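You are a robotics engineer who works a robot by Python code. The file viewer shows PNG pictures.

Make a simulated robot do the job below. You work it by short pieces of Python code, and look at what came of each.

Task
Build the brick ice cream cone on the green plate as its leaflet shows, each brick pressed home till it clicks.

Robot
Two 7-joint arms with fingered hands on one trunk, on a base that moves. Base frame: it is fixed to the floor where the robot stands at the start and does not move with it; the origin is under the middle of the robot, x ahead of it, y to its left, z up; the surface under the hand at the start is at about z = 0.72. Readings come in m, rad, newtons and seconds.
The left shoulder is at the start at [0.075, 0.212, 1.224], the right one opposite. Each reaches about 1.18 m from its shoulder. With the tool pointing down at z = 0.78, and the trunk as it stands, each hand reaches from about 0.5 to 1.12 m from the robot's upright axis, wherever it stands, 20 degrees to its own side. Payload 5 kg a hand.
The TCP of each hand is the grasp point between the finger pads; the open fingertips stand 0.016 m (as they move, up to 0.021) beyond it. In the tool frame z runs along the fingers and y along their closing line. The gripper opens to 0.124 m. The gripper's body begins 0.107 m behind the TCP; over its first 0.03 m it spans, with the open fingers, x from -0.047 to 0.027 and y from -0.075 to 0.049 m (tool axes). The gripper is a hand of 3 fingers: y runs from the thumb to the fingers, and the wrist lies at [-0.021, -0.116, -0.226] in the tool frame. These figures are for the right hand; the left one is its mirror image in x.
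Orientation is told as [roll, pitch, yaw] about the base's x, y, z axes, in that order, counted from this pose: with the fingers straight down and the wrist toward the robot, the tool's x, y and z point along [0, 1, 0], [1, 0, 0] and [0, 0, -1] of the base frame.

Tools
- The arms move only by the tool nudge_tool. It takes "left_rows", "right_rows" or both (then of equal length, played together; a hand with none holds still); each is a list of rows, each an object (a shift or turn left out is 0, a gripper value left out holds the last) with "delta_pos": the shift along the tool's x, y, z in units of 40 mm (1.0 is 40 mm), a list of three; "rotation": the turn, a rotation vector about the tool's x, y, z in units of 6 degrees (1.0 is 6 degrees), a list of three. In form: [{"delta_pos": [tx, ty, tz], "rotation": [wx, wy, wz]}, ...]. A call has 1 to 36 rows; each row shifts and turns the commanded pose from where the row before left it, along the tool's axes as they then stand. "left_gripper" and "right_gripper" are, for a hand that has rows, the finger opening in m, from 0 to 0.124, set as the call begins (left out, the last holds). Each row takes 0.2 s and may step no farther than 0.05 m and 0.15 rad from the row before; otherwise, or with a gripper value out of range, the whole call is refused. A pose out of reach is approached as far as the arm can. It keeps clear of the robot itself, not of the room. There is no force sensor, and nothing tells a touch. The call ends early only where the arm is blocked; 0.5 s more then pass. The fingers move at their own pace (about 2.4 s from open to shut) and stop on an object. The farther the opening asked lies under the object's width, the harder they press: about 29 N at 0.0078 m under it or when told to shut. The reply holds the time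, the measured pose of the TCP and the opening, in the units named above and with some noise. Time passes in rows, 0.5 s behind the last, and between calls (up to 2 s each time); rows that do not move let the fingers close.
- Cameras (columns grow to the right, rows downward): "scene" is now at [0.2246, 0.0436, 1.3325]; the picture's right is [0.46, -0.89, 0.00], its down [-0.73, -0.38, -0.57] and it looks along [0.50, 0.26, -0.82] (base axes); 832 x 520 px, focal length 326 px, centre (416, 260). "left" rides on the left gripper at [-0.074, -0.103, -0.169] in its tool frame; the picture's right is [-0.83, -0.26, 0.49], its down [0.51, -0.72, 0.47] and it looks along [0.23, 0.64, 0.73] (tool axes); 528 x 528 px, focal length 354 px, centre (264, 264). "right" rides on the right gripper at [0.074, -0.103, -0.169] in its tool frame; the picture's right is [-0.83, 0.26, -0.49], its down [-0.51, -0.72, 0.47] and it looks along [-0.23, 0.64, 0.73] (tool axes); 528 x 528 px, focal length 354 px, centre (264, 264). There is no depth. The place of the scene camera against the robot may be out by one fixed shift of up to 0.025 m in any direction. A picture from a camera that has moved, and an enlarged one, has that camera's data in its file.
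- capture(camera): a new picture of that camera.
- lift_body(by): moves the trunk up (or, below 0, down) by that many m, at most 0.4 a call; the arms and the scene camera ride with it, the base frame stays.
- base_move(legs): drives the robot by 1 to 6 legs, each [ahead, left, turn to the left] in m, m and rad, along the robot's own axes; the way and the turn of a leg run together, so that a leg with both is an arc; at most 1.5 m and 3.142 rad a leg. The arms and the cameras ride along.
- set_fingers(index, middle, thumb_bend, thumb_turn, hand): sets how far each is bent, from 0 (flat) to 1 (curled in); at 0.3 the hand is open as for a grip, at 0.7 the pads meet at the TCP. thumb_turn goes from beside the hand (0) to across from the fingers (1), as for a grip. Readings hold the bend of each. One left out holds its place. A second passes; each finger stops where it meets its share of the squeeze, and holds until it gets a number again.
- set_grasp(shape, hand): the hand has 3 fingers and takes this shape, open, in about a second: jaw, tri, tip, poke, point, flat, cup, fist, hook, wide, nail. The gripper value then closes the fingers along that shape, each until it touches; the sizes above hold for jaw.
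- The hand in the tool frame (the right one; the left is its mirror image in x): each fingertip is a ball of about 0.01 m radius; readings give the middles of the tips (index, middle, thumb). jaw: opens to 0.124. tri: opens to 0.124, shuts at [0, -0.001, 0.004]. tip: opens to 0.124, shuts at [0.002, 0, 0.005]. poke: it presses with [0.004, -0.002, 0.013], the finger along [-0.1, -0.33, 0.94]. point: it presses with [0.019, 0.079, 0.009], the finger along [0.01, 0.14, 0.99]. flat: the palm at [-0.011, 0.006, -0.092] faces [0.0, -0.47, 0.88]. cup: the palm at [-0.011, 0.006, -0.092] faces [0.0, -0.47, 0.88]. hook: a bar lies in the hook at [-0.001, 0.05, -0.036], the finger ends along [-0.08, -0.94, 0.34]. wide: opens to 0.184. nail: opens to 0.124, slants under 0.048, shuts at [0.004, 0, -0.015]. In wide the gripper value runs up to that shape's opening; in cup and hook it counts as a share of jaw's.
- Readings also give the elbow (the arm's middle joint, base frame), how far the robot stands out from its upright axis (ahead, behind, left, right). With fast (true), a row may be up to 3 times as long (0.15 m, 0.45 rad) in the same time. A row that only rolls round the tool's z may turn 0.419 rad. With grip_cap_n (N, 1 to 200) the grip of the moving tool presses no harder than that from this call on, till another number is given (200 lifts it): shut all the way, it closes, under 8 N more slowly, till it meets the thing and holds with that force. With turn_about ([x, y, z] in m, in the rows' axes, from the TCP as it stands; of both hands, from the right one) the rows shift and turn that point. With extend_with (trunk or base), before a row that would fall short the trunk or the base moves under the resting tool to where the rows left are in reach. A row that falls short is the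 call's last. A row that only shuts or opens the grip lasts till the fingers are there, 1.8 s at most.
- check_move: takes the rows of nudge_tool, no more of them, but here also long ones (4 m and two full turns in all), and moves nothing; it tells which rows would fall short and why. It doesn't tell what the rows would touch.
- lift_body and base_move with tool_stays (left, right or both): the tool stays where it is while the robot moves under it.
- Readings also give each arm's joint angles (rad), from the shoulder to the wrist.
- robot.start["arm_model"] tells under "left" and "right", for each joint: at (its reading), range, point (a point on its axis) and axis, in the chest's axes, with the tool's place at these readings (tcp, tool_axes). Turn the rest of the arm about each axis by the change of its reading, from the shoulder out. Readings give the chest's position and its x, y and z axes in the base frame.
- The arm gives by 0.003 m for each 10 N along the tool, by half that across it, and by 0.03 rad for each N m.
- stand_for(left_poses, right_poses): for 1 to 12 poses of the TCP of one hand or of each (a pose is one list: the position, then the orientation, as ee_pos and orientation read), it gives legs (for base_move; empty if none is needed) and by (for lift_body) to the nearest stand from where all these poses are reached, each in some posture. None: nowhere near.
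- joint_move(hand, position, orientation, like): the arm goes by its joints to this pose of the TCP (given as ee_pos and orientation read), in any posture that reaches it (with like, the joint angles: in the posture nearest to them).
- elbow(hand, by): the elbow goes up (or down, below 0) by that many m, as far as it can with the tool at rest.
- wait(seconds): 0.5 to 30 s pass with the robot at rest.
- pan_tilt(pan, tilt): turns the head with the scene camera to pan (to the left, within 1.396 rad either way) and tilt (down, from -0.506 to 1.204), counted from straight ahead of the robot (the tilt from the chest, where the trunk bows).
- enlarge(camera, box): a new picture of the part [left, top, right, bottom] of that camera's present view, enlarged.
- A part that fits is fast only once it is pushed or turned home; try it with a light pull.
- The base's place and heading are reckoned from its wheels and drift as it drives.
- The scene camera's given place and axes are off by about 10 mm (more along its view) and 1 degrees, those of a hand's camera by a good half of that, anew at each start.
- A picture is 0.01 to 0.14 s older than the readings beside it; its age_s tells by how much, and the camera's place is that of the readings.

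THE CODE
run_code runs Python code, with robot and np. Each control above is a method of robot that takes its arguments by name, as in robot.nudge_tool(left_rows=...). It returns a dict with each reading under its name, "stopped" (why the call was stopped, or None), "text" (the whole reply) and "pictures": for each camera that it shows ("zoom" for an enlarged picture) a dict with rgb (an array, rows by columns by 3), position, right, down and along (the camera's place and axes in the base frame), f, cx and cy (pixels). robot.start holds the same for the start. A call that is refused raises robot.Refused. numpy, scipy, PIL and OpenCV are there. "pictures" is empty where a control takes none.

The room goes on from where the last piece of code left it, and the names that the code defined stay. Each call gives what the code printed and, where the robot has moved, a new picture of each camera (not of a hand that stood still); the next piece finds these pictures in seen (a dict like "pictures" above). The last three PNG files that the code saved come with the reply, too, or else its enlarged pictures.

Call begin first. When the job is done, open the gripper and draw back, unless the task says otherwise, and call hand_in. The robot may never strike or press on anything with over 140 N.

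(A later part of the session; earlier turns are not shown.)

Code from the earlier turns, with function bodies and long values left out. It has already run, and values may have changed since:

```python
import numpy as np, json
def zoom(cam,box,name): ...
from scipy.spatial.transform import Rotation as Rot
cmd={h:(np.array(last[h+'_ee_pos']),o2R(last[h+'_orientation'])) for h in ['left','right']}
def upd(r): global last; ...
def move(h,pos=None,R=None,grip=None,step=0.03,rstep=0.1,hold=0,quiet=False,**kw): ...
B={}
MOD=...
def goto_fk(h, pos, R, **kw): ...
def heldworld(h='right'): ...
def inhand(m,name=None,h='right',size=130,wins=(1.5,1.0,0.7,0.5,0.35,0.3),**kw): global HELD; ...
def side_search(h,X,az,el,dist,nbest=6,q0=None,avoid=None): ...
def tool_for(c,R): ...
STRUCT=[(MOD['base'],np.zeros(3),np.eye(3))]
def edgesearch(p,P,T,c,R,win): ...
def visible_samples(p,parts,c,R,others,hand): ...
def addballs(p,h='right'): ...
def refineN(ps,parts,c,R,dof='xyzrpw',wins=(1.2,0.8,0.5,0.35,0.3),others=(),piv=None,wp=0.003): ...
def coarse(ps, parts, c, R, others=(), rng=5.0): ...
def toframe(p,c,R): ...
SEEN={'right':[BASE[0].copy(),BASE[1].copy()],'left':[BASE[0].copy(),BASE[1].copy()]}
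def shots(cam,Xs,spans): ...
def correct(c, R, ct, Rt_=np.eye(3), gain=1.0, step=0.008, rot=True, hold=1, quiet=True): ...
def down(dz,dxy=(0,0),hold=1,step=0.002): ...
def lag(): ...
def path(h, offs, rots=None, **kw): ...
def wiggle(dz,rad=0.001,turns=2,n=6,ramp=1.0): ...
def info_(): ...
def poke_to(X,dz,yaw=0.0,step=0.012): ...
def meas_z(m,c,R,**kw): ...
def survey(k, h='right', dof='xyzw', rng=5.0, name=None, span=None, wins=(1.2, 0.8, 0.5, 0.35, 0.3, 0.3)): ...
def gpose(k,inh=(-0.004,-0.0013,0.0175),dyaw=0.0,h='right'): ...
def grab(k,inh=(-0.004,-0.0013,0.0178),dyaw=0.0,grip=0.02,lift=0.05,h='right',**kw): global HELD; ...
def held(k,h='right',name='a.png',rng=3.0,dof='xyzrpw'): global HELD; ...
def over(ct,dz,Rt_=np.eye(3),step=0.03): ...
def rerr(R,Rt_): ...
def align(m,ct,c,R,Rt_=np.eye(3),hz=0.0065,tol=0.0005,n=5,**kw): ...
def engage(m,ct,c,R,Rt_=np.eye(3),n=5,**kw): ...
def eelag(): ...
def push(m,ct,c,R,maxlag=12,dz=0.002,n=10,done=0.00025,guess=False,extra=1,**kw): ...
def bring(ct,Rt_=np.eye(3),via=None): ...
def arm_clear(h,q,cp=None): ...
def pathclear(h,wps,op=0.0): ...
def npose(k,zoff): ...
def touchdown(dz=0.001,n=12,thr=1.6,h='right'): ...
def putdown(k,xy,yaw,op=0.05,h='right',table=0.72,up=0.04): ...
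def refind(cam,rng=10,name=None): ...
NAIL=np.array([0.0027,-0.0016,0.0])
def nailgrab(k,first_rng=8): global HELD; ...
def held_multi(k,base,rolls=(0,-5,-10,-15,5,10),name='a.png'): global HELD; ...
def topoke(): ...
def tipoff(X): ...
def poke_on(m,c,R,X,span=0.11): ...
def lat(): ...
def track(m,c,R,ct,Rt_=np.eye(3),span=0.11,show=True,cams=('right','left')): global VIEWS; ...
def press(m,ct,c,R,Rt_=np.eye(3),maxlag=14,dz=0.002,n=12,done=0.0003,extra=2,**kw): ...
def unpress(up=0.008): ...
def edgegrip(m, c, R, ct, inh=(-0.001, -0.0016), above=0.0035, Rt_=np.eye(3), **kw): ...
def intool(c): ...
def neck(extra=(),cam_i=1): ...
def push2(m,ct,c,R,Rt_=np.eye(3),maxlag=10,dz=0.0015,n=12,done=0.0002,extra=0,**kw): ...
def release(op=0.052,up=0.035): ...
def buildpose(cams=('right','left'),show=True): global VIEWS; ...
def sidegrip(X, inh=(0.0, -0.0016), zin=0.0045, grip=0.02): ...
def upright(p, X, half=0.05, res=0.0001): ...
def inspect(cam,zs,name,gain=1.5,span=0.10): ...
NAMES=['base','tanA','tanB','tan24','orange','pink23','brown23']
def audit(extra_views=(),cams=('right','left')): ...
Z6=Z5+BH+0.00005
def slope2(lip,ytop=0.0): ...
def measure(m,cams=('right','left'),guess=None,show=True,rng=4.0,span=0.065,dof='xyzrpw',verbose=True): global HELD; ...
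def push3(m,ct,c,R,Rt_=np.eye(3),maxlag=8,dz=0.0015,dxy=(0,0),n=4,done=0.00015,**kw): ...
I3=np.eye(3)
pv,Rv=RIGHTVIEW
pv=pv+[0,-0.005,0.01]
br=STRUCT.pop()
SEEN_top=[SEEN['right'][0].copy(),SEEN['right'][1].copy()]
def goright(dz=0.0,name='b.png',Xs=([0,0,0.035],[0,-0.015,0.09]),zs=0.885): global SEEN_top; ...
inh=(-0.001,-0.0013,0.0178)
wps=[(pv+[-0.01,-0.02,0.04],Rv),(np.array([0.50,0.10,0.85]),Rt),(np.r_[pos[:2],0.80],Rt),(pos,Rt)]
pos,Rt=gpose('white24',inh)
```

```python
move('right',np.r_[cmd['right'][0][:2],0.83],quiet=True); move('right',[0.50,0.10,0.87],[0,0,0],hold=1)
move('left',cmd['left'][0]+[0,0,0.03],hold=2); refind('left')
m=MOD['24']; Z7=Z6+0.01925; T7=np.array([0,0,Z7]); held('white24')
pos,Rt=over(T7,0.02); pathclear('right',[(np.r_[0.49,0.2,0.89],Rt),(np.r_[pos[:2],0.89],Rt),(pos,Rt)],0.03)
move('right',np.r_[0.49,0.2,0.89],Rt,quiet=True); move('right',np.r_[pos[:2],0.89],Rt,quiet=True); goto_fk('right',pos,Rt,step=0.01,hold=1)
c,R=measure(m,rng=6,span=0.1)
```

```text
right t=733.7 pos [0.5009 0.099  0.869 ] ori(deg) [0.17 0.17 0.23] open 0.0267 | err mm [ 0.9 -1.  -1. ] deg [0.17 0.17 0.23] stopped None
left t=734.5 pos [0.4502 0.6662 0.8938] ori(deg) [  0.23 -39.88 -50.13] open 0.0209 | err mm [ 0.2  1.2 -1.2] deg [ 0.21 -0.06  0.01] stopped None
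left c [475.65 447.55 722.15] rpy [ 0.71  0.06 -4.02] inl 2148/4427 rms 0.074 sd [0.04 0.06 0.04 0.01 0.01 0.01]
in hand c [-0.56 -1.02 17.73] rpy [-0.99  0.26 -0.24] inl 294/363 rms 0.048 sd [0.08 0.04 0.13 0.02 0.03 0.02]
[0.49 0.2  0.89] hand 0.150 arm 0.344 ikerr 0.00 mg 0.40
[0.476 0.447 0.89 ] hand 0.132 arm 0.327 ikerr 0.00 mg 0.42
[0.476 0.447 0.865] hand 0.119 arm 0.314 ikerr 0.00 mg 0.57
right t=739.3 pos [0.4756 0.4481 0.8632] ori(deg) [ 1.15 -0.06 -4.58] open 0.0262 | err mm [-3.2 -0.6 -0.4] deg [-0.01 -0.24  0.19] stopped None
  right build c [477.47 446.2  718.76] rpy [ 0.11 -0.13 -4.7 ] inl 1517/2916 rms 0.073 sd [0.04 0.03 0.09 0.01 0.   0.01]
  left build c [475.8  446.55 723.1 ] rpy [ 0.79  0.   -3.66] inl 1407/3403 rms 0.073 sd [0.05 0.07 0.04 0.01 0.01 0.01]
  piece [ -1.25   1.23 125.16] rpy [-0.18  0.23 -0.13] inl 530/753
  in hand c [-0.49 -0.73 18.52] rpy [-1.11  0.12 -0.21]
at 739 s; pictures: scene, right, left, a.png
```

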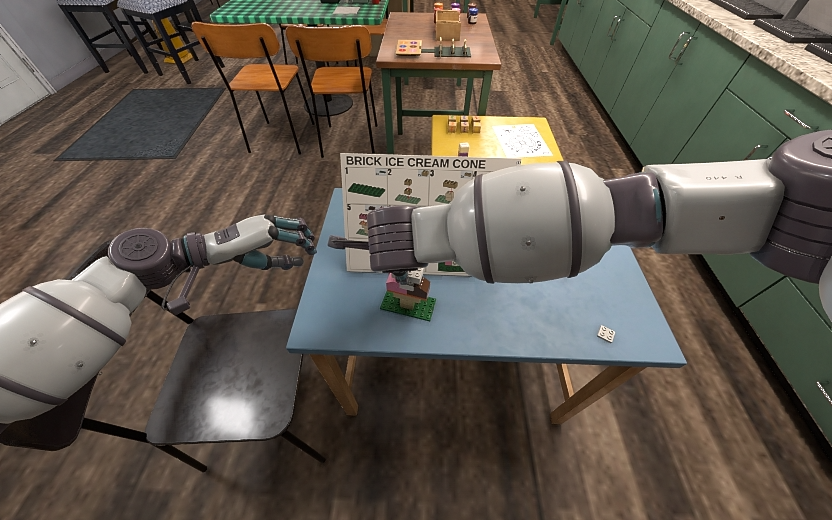

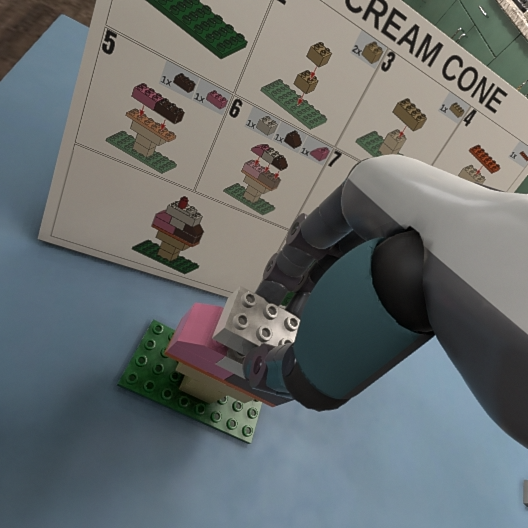

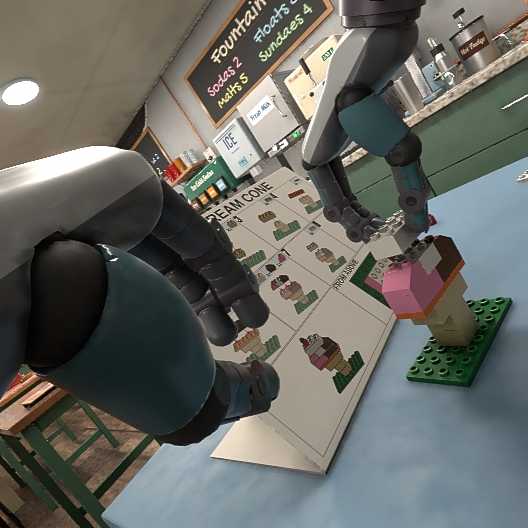

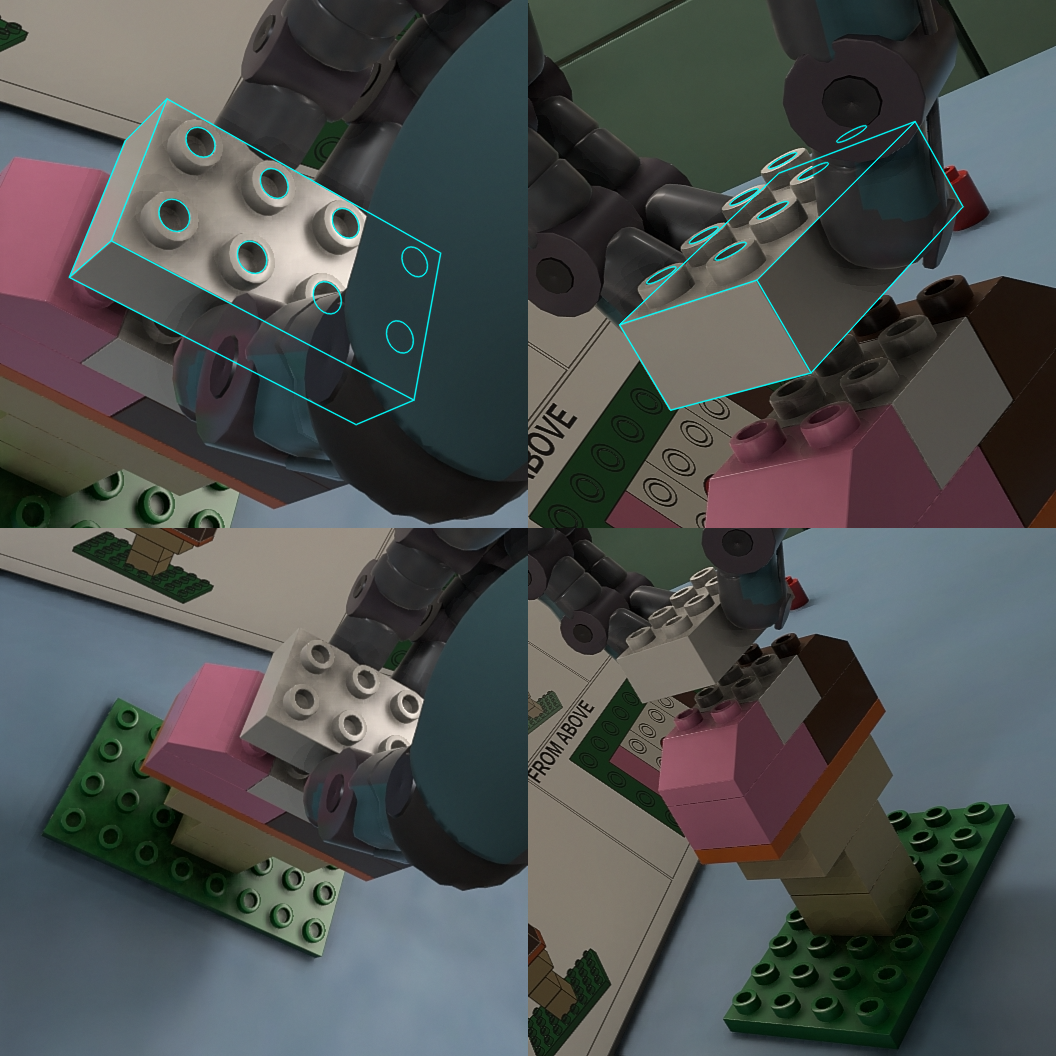

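```python
BASE0=STRUCT[0]; STRUCT[0]=(BASE0[0],BASE0[1]+np.array([0.27,-0.52,-0.23])/1000,Rot.from_euler('xyz',[-0.98,-0.31,-0.27],degrees=True).as_matrix())
c,R=measure(m,span=0.1)
c,R=align(m,T7,c,R,span=0.1); c,R=engage(m,T7,c,R,span=0.1); print((c-T7)*1000,rerr(R,I3),lat())
```

```text
right build c [477.4  446.52 718.44] rpy [ 0.41  0.02 -4.61] inl 1467/2906 rms 0.072 sd [0.03 0.02 0.07 0.01 0.   0.  ]
  left build c [476.01 445.9  722.97] rpy [ 0.62 -0.03 -4.01] inl 1799/3388 rms 0.075 sd [0.04 0.05 0.03 0.01 0.01 0.01]
  piece [ -1.49   1.65 125.36] rpy [-0.08  0.22  0.04] inl 591/754
  in hand c [-0.42 -0.72 18.64] rpy [-0.71  0.27  0.06]
  piece [ 3.9000e-01 -2.0000e-02  1.2012e+02] rpy [-0.09  0.15  0.05] inl 581/751
  piece [  0.14  -0.16 115.4 ] rpy [-0.1   0.2   0.09] inl 603/761
lag [-2.46 -1.79  1.24]
  piece [  0.44  -1.35 113.46] rpy [0.06 0.15 0.05] inl 589/755
lag [-2.25 -2.39  2.18]
  piece [  0.22  -1.01 113.68] rpy [-0.24  0.17 -0.17] inl 540/766
lag [-1.76 -1.09  4.1 ]
  piece [  0.25  -0.44 113.86] rpy [-0.25  0.25  0.07] inl 542/754
lag [-0.93 -2.54  5.68]
  piece [  0.31  -0.48 113.76] rpy [-0.18  0.23  0.07] inl 535/758
lag [-1.9  -1.94  6.23]
  piece [  0.24  -0.39 113.77] rpy [-0.1   0.3   0.07] inl 555/762
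[ 0.23608918 -0.38622089  4.61599396] [-0.09573697  0.30283142  0.07111466] [-1.6 -2.   6.8]
at 744 s; pictures: scene, right, a.png
```

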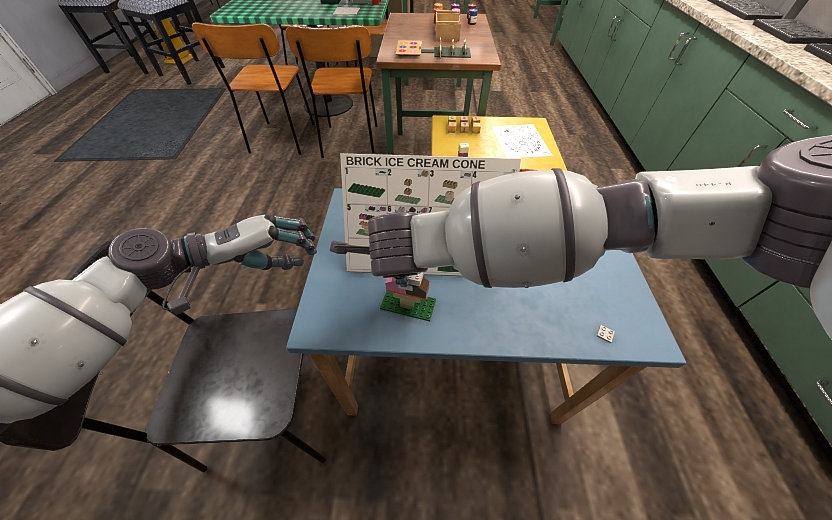

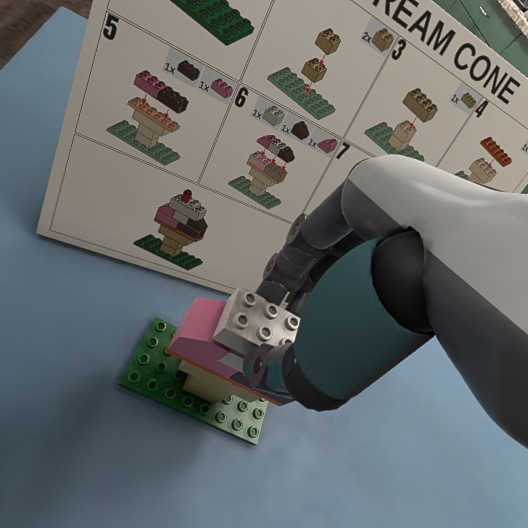

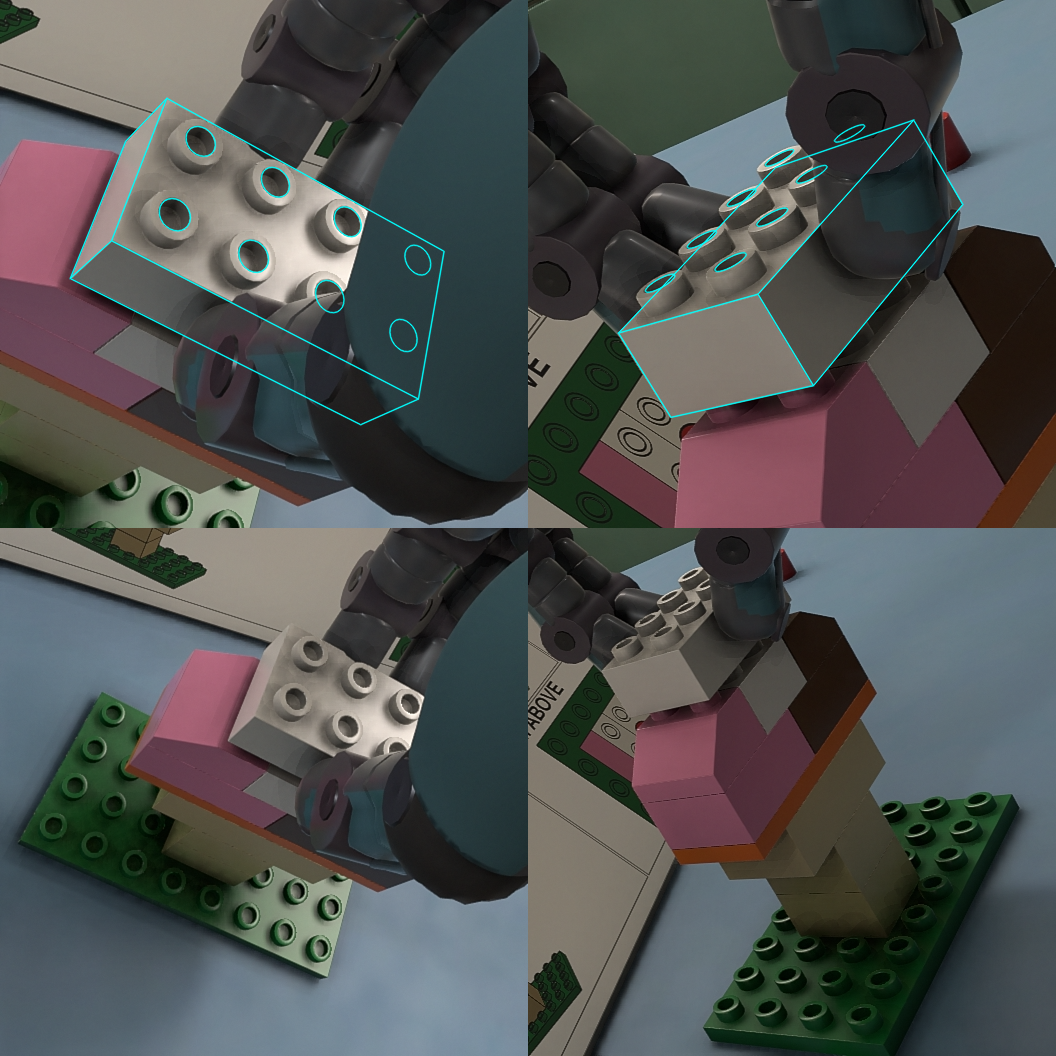

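```python
STRUCT[0]=BASE0
down(-0.0062,step=0.002,hold=2); c,R=measure(m,span=0.1); neck([(m,c,R)]); print(lat())
```

```text
right build c [477.02 447.3  719.59] rpy [-0.27 -0.09 -5.83] inl 1509/2813 rms 0.076 sd [0.04 0.03 0.09 0.01 0.   0.01]
  left build c [476.22 447.86 722.3 ] rpy [ 0.26 -0.13 -5.15] inl 1566/3102 rms 0.074 sd [0.05 0.06 0.04 0.   0.01 0.01]
  piece [-1.7000e-01  2.0000e-02  1.1286e+02] rpy [ 0.03  0.18 -0.32] inl 568/759
  in hand c [ 1.000e-02 -8.100e-01  1.853e+01] rpy [-1.29  0.12 -1.57]
     neck: tilt [-0.31  0.22] dz 0.18 inl 586 1021
[-1.7 -1.5  0.7]
at 746 s; pictures: scene, a.png
```

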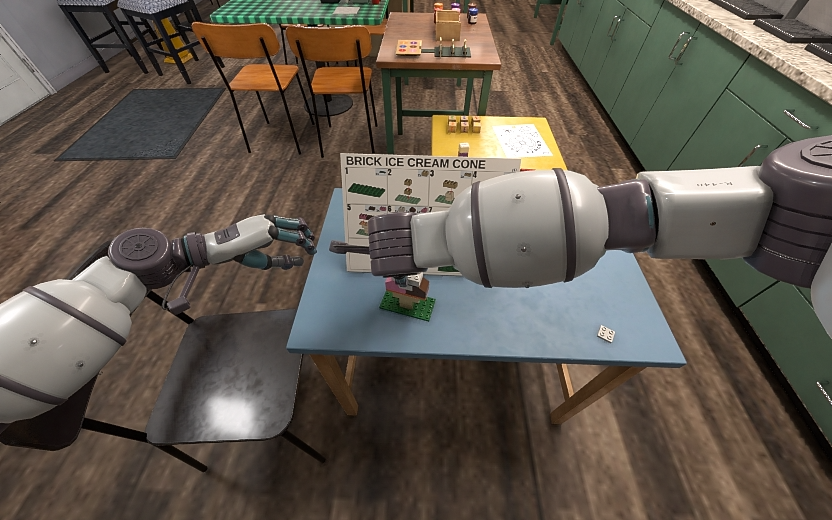

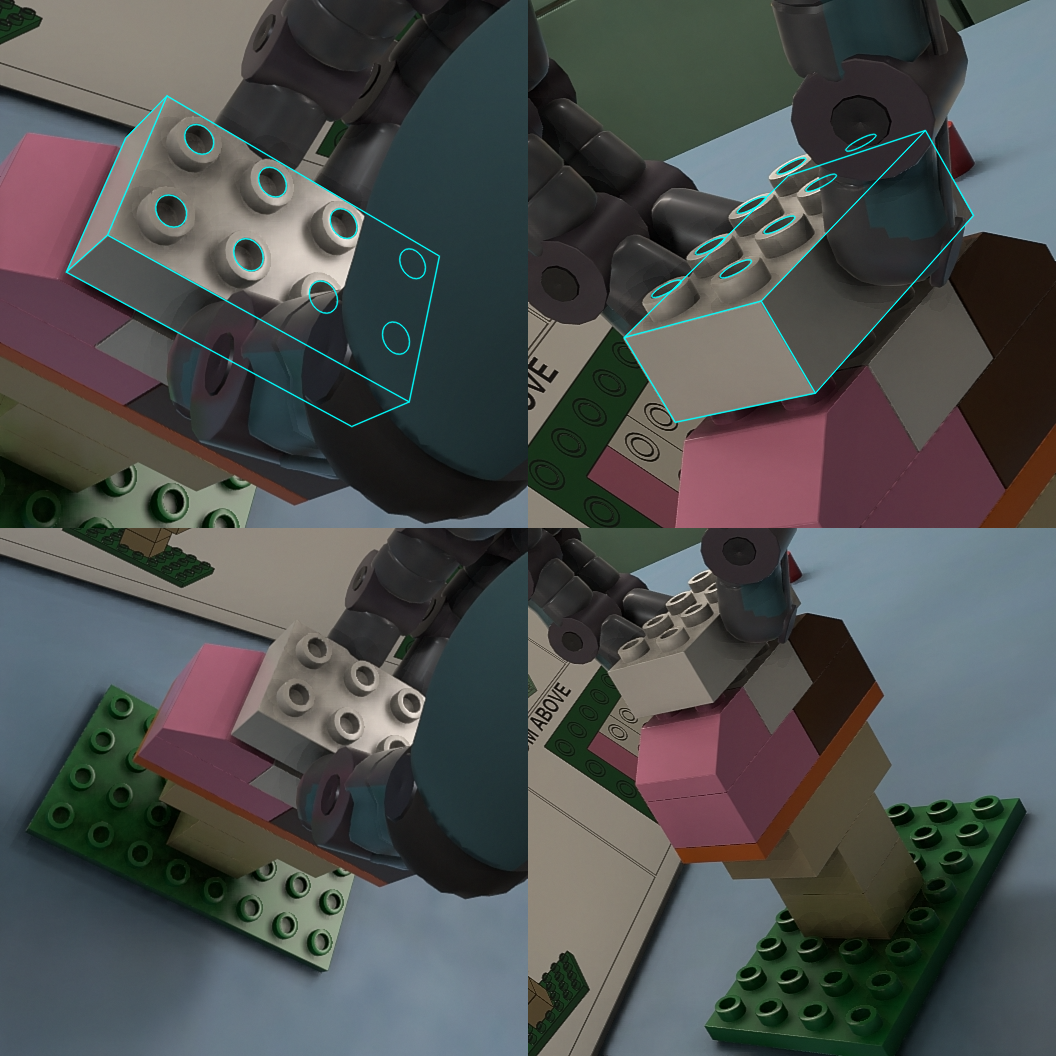

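```python
c,R=push3(m,T7,c,R,I3,n=5,dz=0.0015,maxlag=9,span=0.12)
```

```text
d [-0.14  0.04  3.66] rot [ 0.06  0.17 -0.27] inl 576/756 | build [(1683, [-0.7, -0.1, -5.8]), (1802, [-0.1, -0.2, -5.2])] [477.6 447.7 719.8] | lag [-1.8 -1.6  0.4]
     neck: tilt [-0.19  0.03] dz 0.42 inl 562 1153
     in tool [-0.1 -0.7 18.7]
  d [-0.14 -0.    3.52] rot [-0.01  0.22 -0.23] inl 557/753 | build [(1768, [-0.7, -0.0, -5.9]), (1799, [-0.2, -0.2, -5.3])] [477.1 447.6 719. ] | lag [-1.8 -1.5  1.6]
     neck: tilt [-0.21  0.04] dz 0.45 inl 606 1111
     in tool [-0.2 -0.8 18.4]
  d [-0.13  0.03  3.52] rot [ 0.    0.2  -0.19] inl 575/751 | build [(1791, [-0.7, -0.0, -5.9]), (1809, [-0.2, -0.2, -5.2])] [477.1 447.5 718.8] | lag [-1.7 -1.5  3.1]
     neck: tilt [-0.21 -0.  ] dz 0.44 inl 575 1158
     in tool [-0.2 -0.8 18.4]
  d [-0.17  0.06  3.35] rot [-0.11  0.09 -0.2 ] inl 578/741 | build [(1787, [-0.8, -0.1, -5.9]), (1816, [-0.2, -0.2, -5.3])] [477.4 447.  718.6] | lag [-1.8 -0.5  5.2]
     neck: tilt [-0.23 -0.01] dz 0.43 inl 581 1159
     in tool [-0.3 -0.9 18.2]
  d [-0.13  0.02  3.1 ] rot [-0.14 -0.04 -0.15] inl 591/745 | build [(1709, [-0.8, -0.2, -5.8]), (1828, [-0.2, -0.3, -5.2])] [477.  446.9 718.8] | lag [-2.  -0.5  6.4]
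     neck: tilt [-0.22 -0.07] dz 0.39 inl 578 1174
     in tool [-0.4 -0.7 18.1]
at 748 s; pictures: scene, a.png
```

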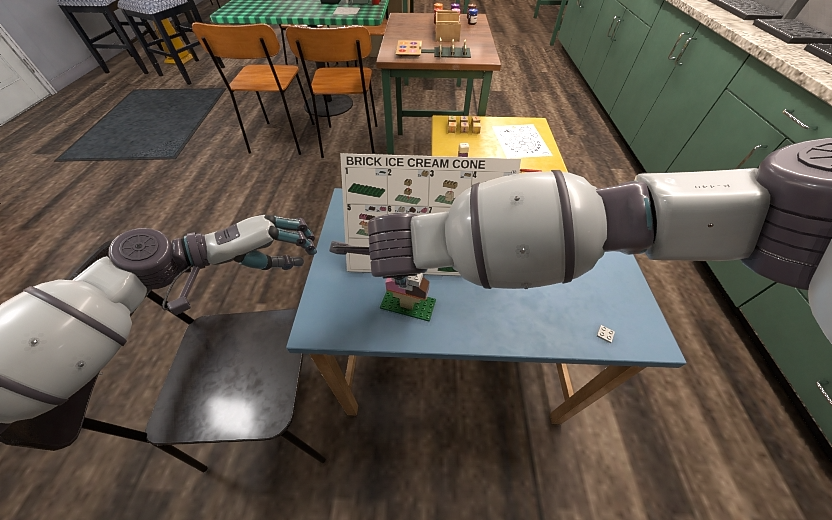

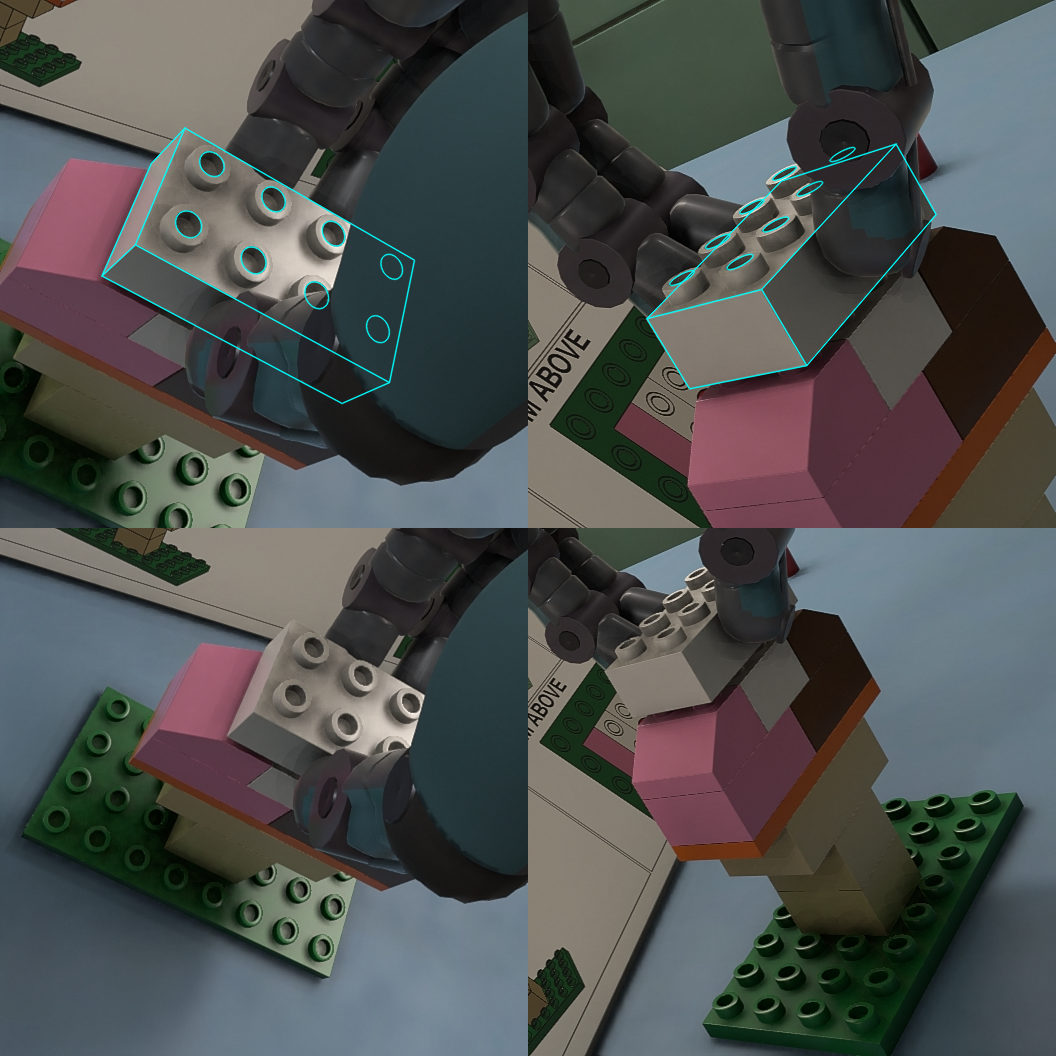

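```python
down(0.001,(0,-0.0004)); c,R=push3(m,T7,c,R,I3,n=8,dz=0.0015,maxlag=12.2,span=0.12)
```

```text
d [-0.12  0.02  2.89] rot [-0.18 -0.16 -0.15] inl 577/752 | build [(1766, [-0.6, -0.1, -5.8]), (1890, [-0.2, -0.3, -5.1])] [475.2 447.7 720.3] | lag [-1.9 -0.5  8.6]
     neck: tilt [-0.12  0.08] dz 0.30 inl 581 1197
     in tool [-0.5 -1.  17.8]
  d [-0.16  0.02  2.61] rot [ 0.12 -0.39 -0.12] inl 547/753 | build [(1765, [-0.5, -0.1, -5.9]), (1824, [-0.1, -0.3, -5.1])] [477.5 448.1 718.8] | lag [-2.1 -1.9  9.2]
     neck: tilt [-0.05 -0.05] dz 0.32 inl 581 1139
     in tool [-0.4 -1.1 17.7]
  d [-0.11 -0.02  2.53] rot [ 0.1   0.06 -0.12] inl 585/740 | build [(1846, [-0.5, -0.1, -5.8]), (1927, [-0.0, -0.3, -5.1])] [477.6 448.8 719.5] | lag [-2.3 -1.8 10.4]
     neck: tilt [-0.01  0.05] dz 0.30 inl 582 1172
     in tool [-0.5 -0.9 17.5]
  d [-0.   -0.07 -0.23] rot [-0.06  0.16 -0.06] inl 553/744 | build [(1840, [-0.6, -0.1, -5.9]), (1907, [-0.0, -0.3, -5.1])] [478.2 448.  719.7] | lag [-1.8 -1.5  9.4]
     neck: tilt [-0.08  0.05] dz 0.29 inl 588 1079
     in tool [-0.7 -0.9 17.5]
home
at 751 s; pictures: scene, right, a.png
```

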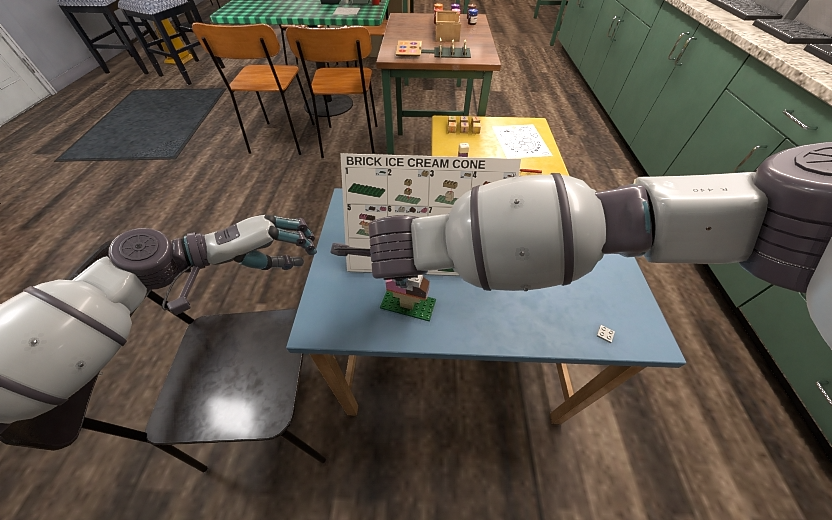

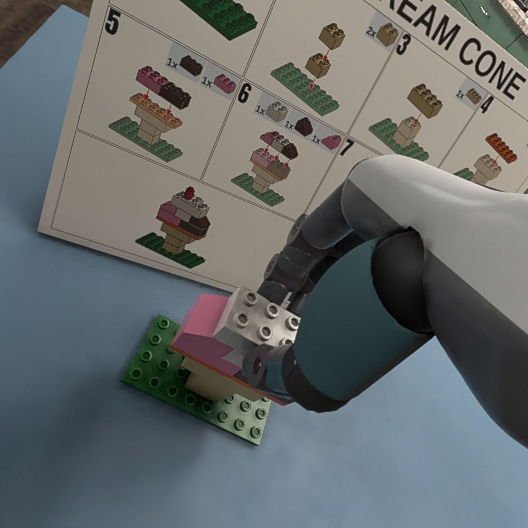

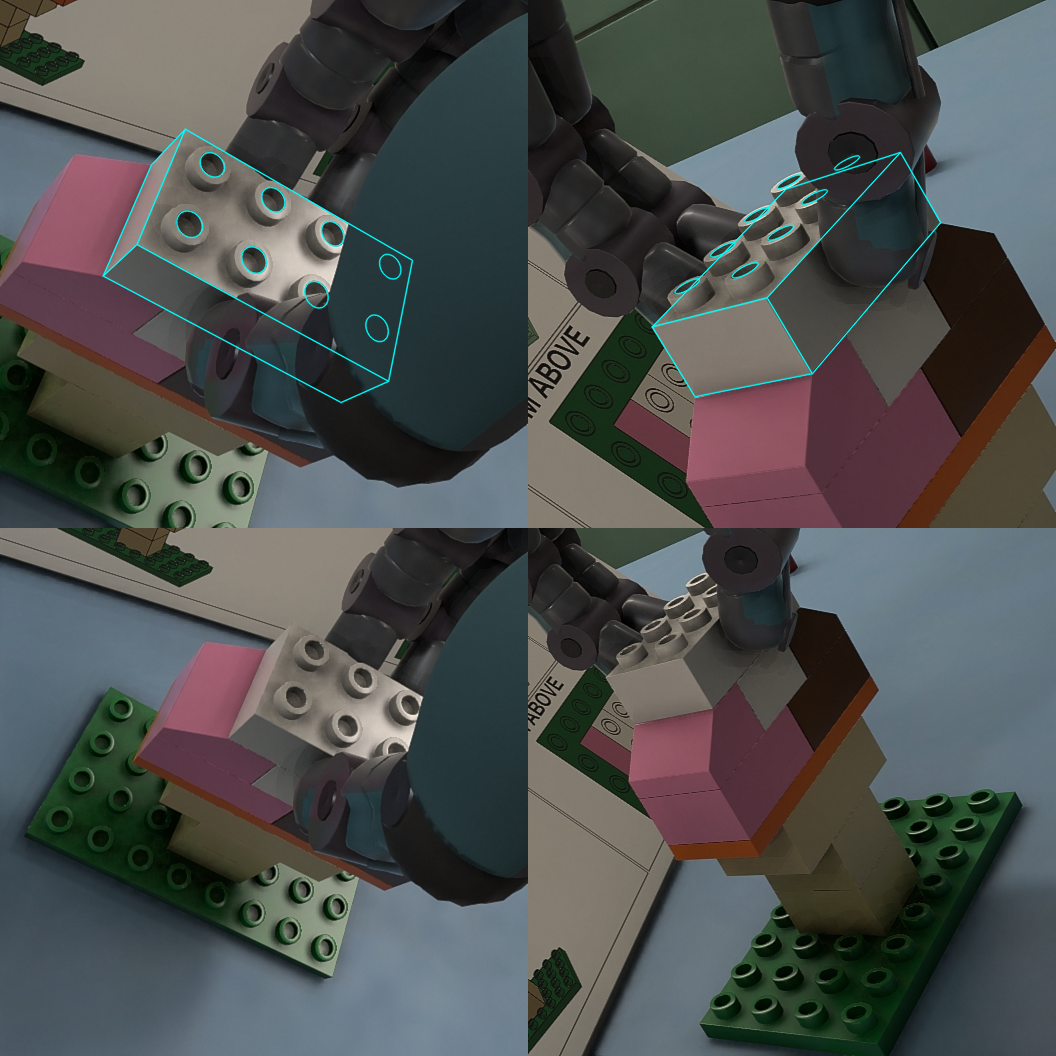

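```python
c,R=push3(m,T7,c,R,I3,n=2,dz=0.0013,maxlag=12,span=0.12,done=-1)
release(op=0.05,up=0.035); Z7=Z7-0.00015; T7=np.array([0,0,Z7]); STRUCT.append((m,T7,I3)); NAMES.append('white24'); refind('right')
goright(dz=0.015,Xs=([0,0,0.035],[0,-0.005,0.10]),zs=0.90); inspect('left',[[0,0,0.035],[0,0.005,0.10]],'c.png',span=0.11,gain=1.6)
```

```text
d [-0.   -0.05 -0.25] rot [-0.06  0.14 -0.06] inl 543/743 | build [(1837, [-0.5, 0.1, -5.9]), (1919, [-0.0, -0.2, -5.1])] [477.3 447.8 718.7] | lag [-1.8 -1.5 10.7]
     neck: tilt [-0.11  0.04] dz 0.29 inl 568 1097
     in tool [-0.7 -1.  17.5]
  d [-0.07 -0.04 -0.14] rot [-0.1  -0.15 -0.14] inl 551/750 | build [(1864, [-0.6, -0.1, -5.8]), (1944, [-0.2, -0.2, -5.0])] [477.4 447.4 720.6] | lag [-1.8 -1.5 11.7]
     neck: tilt [-0.09  0.04] dz 0.32 inl 613 1115
     in tool [-0.6 -0.9 17.3]
right c [478.12 447.8  719.08] rpy [-0.27  0.   -5.83] inl 2483/4310 rms 0.071 sd [0.03 0.02 0.06 0.   0.   0.  ]
right c [480.91 449.   719.54] rpy [ 0.39 -0.11 -5.96] inl 2126/4112 rms 0.067 sd [0.03 0.04 0.02 0.   0.   0.01]
base     d [ 0.   -0.06 -0.11] rot [-0.05 -0.13  0.06] inl 1092/2612
tanA     d [-0.05 -0.08  0.09] rot [-0.13 -0.04 -0.17] inl 611/1000
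tanB     d [-0.06 -0.06 -0.02] rot [-0.1   0.03 -0.29] inl 547/983
tan24    d [-0.13  0.01 -0.13] rot [ 0.01  0.43 -0.24] inl 751/1504
orange   d [0.1  0.04 0.04] rot [ 0.03 -0.06 -0.01] inl 993/1791
pink23   d [-0.01  0.1   0.04] rot [ 0.03 -0.03  0.03] inl 496/1082
brown23  d [-0.34 -0.4   0.35] rot [ 0.32 -0.21  0.32] inl 770/1200
white22  d [ 0.67  1.64 -0.4 ] rot [-0.04 -0.15 -0.13] inl 365/752
pinkS    d [ 0.06 -0.36 -0.09] rot [-0.4  -0.11 -0.01] inl 381/976
brownS   d [-0.29  0.18  0.02] rot [0.54 0.36 0.84] inl 487/989
white24  d [0.03 0.21 0.02] rot [ 0.15 -0.13 -0.13] inl 1032/2640
at 766 s; pictures: scene, right, a.png, b.png, c.png
```

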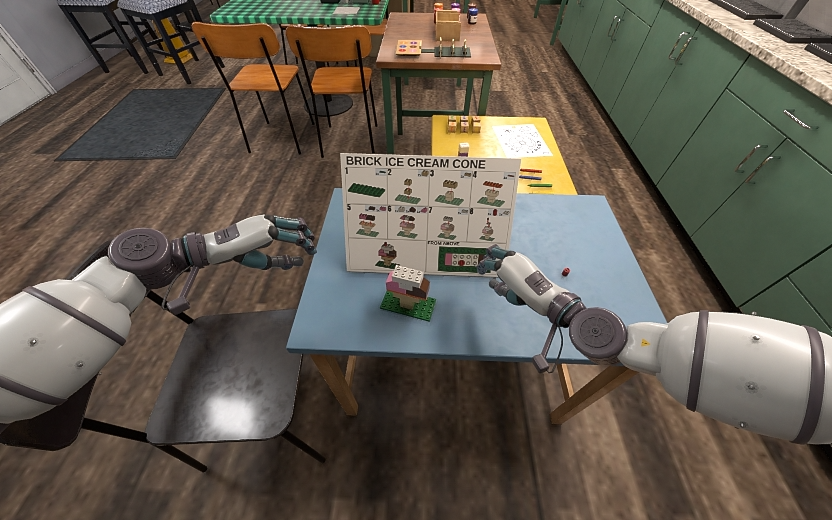

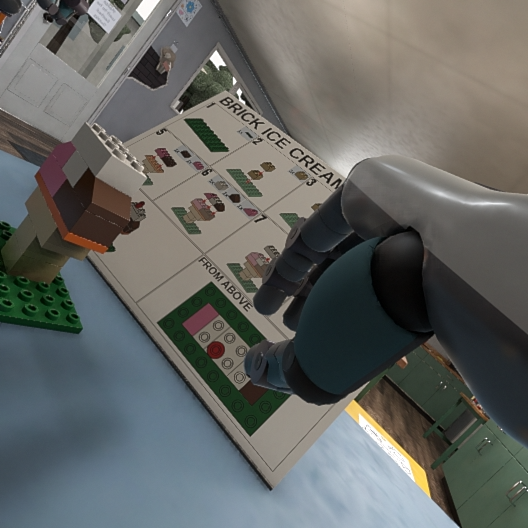

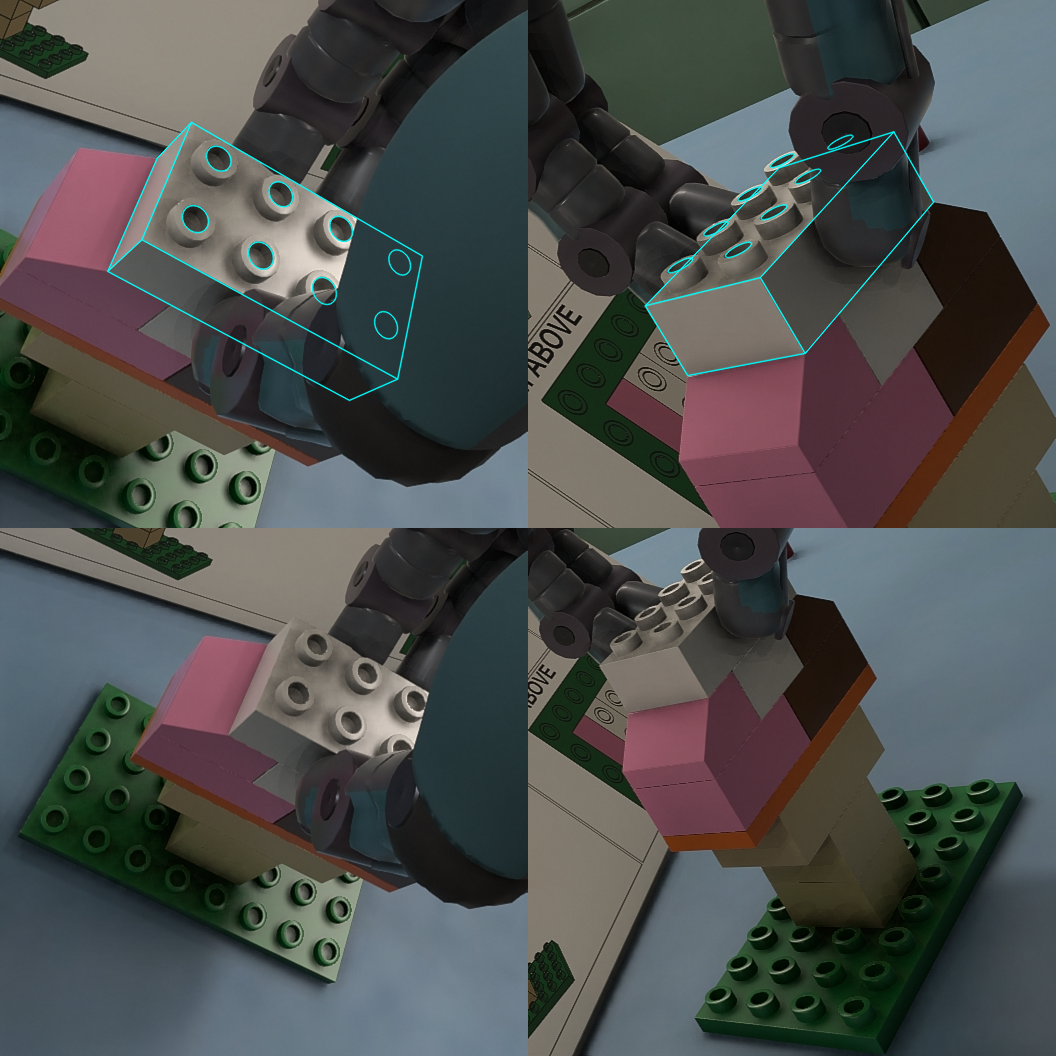

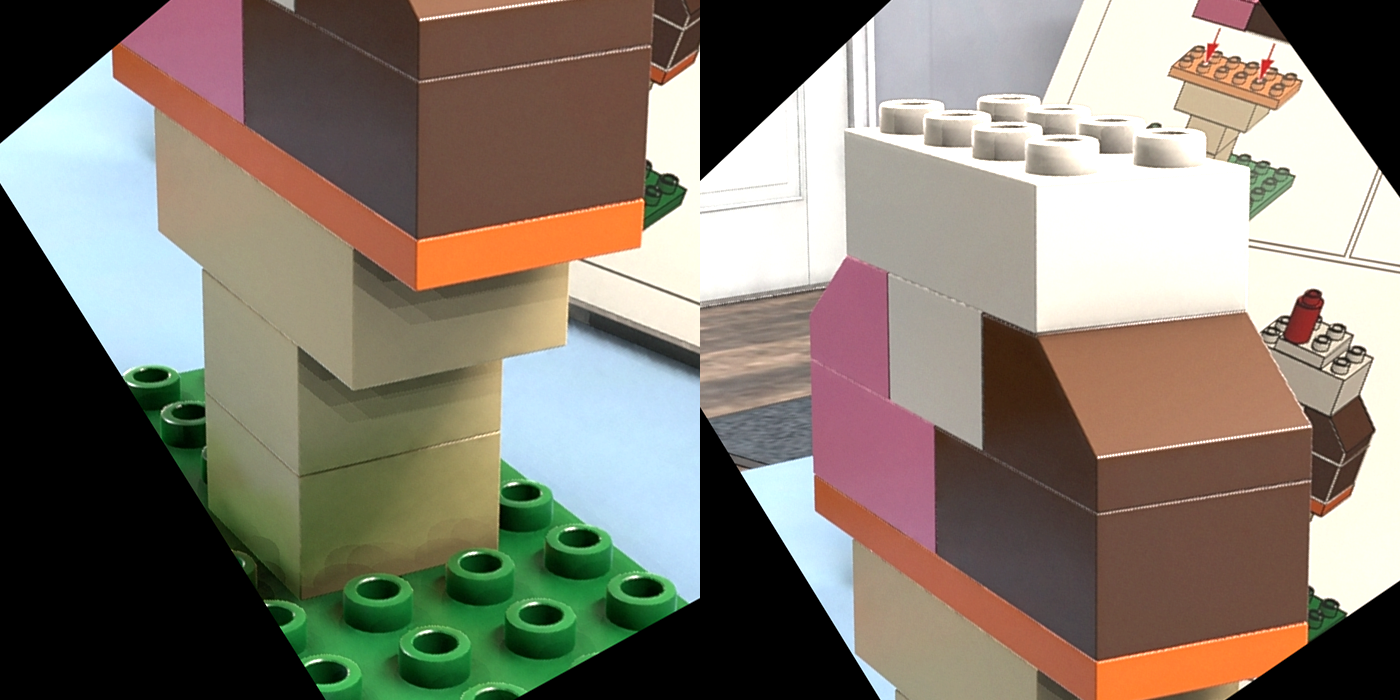

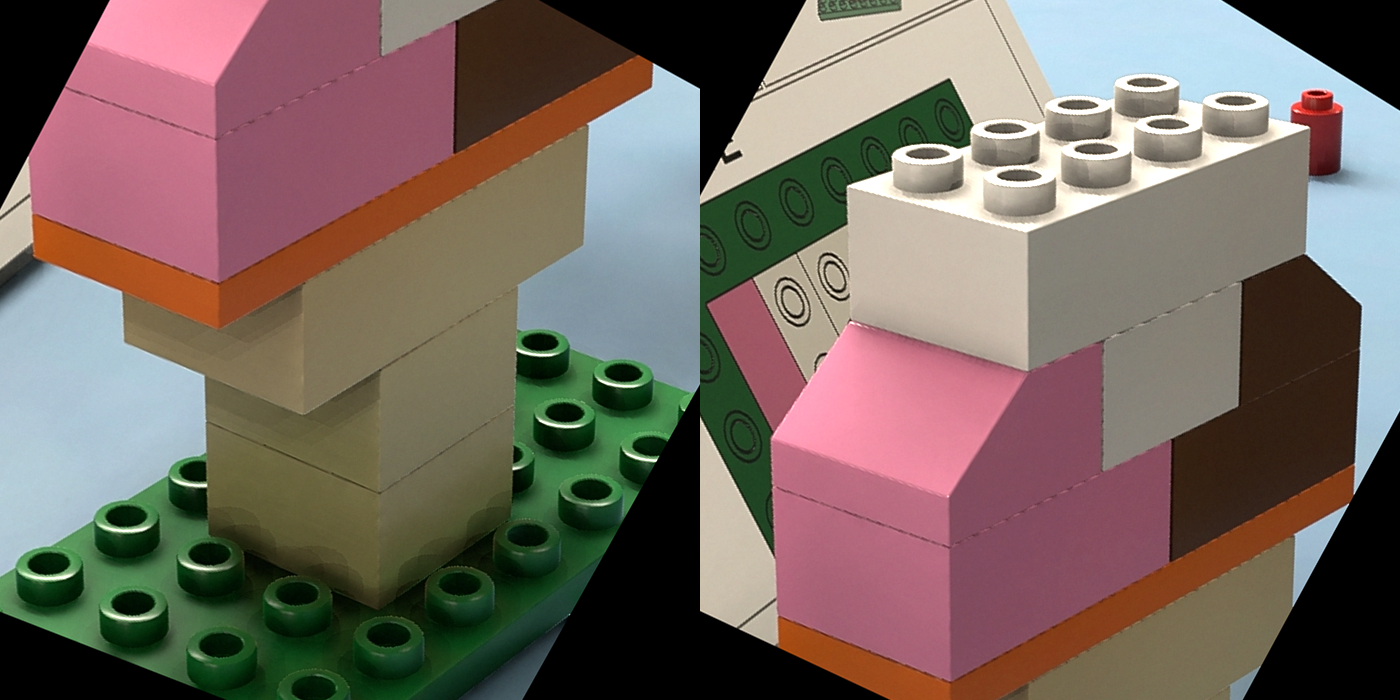

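```python
refind('left')
print(B['wplate']['pose'],B['red']['pose'])
a=zoom('scene',[420,195,520,295],'b.png'); a=zoom('right',[140,260,320,440],'c.png')
```

```text
left c [476.11 445.96 723.51] rpy [-0.07 -0.16 -5.1 ] inl 2363/4470 rms 0.079 sd [0.05 0.06 0.03 0.01 0.01 0.01]
(array([ 0.48852315, -0.0190349 ,  0.718     ]), array([[ 0.92284776,  0.38516491,  0.        ],
       [-0.38516491,  0.92284776, -0.        ],
       [-0.        ,  0.        ,  1.        ]])) (array([0.65038539, 0.0586034 , 0.718     ]), array([[ 2.22044605e-16,  1.00000000e+00,  0.00000000e+00],
       [-1.00000000e+00,  2.22044605e-16, -0.00000000e+00],
       [-0.00000000e+00,  0.00000000e+00,  1.00000000e+00]]))
at 766 s; pictures: b.png, c.png
```

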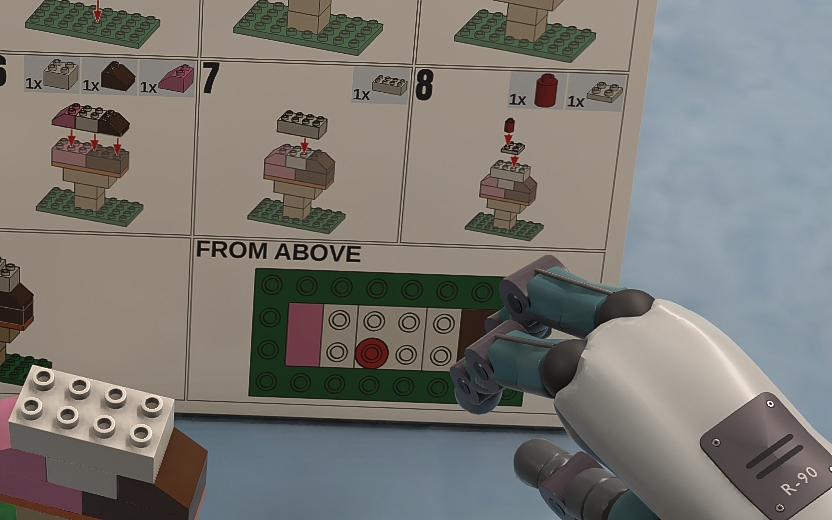

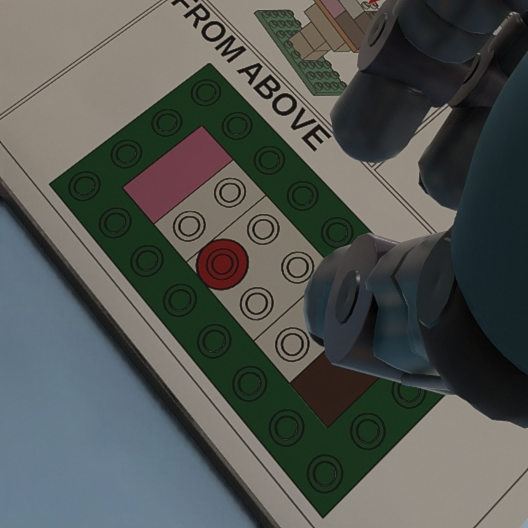

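```python
print(NAIL)
B['wplate']['pose']=(np.array([0.487,-0.021,0.7195]),B['wplate']['pose'][1])
move('right',pv+[-0.01,-0.02,0.045],Rv,quiet=True); move('right',[0.49,0.10,0.84],[0,0,-10],quiet=True)
nailgrab('wplate')
```

```text
[ 0.0027 -0.0016  0.    ]
wplate c [487.37 -21.31 720.81] rpy [  0.     0.   -22.74] inl 193/266 rms 0.069 sd [0.13 0.18 0.29 0.04]
wplate c [486.85 -19.88 720.17] rpy [  0.     0.   -22.77] inl 203/278 rms 0.065 sd [0.11 0.16 0.25 0.04]
wplate c [487.28 -19.89 720.17] rpy [  0.     0.   -22.81] inl 204/283 rms 0.068 sd [0.11 0.17 0.25 0.04]
   in tool [ 3.1 -1.3 -0.8] -0.4
wplate c [487.79 -19.66 720.64] rpy [  0.     0.   -22.72] inl 196/277 rms 0.065 sd [0.12 0.16 0.24 0.04]
   in tool [ 2.9 -1.5 -1.8] 0.5
wplate c [487.1  -19.2  719.99] rpy [  0.     0.   -22.64] inl 206/273 rms 0.061 sd [0.1  0.14 0.21 0.03]
   in tool [ 3.2 -1.6 -4.3] -0.2
wplate c [487.55 -19.94 720.23] rpy [  0.     0.   -22.79] inl 212/273 rms 0.063 sd [0.09 0.13 0.19 0.04]
   in tool [ 3.3 -1.5 -5.1] -1.0
wplate c [486.97 -20.98 719.88] rpy [  0.     0.   -22.77] inl 194/261 rms 0.064 sd [0.1  0.15 0.22 0.04]
   in tool [ 2.9 -2.3 -5.5] 1.3
[[0.0046, 0.0217, -0.0143], [-0.0113, -0.0034, -0.0676], [0.0031, -0.0249, -0.0159]]
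in hand c [ 2.27 -2.13 -4.67] rpy [-1.07 -0.03 -0.28] inl 178/218 rms 0.048 sd [0.11 0.14 0.22 0.05 0.06 0.04]
[[0.0053, 0.0211, -0.0137], [-0.0131, -0.003, -0.0697], [0.0031, -0.0249, -0.0159]]
in hand c [ 3.58 -3.19 -2.8 ] rpy [-2.56  0.28  0.36] inl 96/231 rms 0.071 sd [0.28 0.37 0.58 0.18 0.15 0.1 ]
at 785 s; pictures: scene, right, b.png, a.png
```

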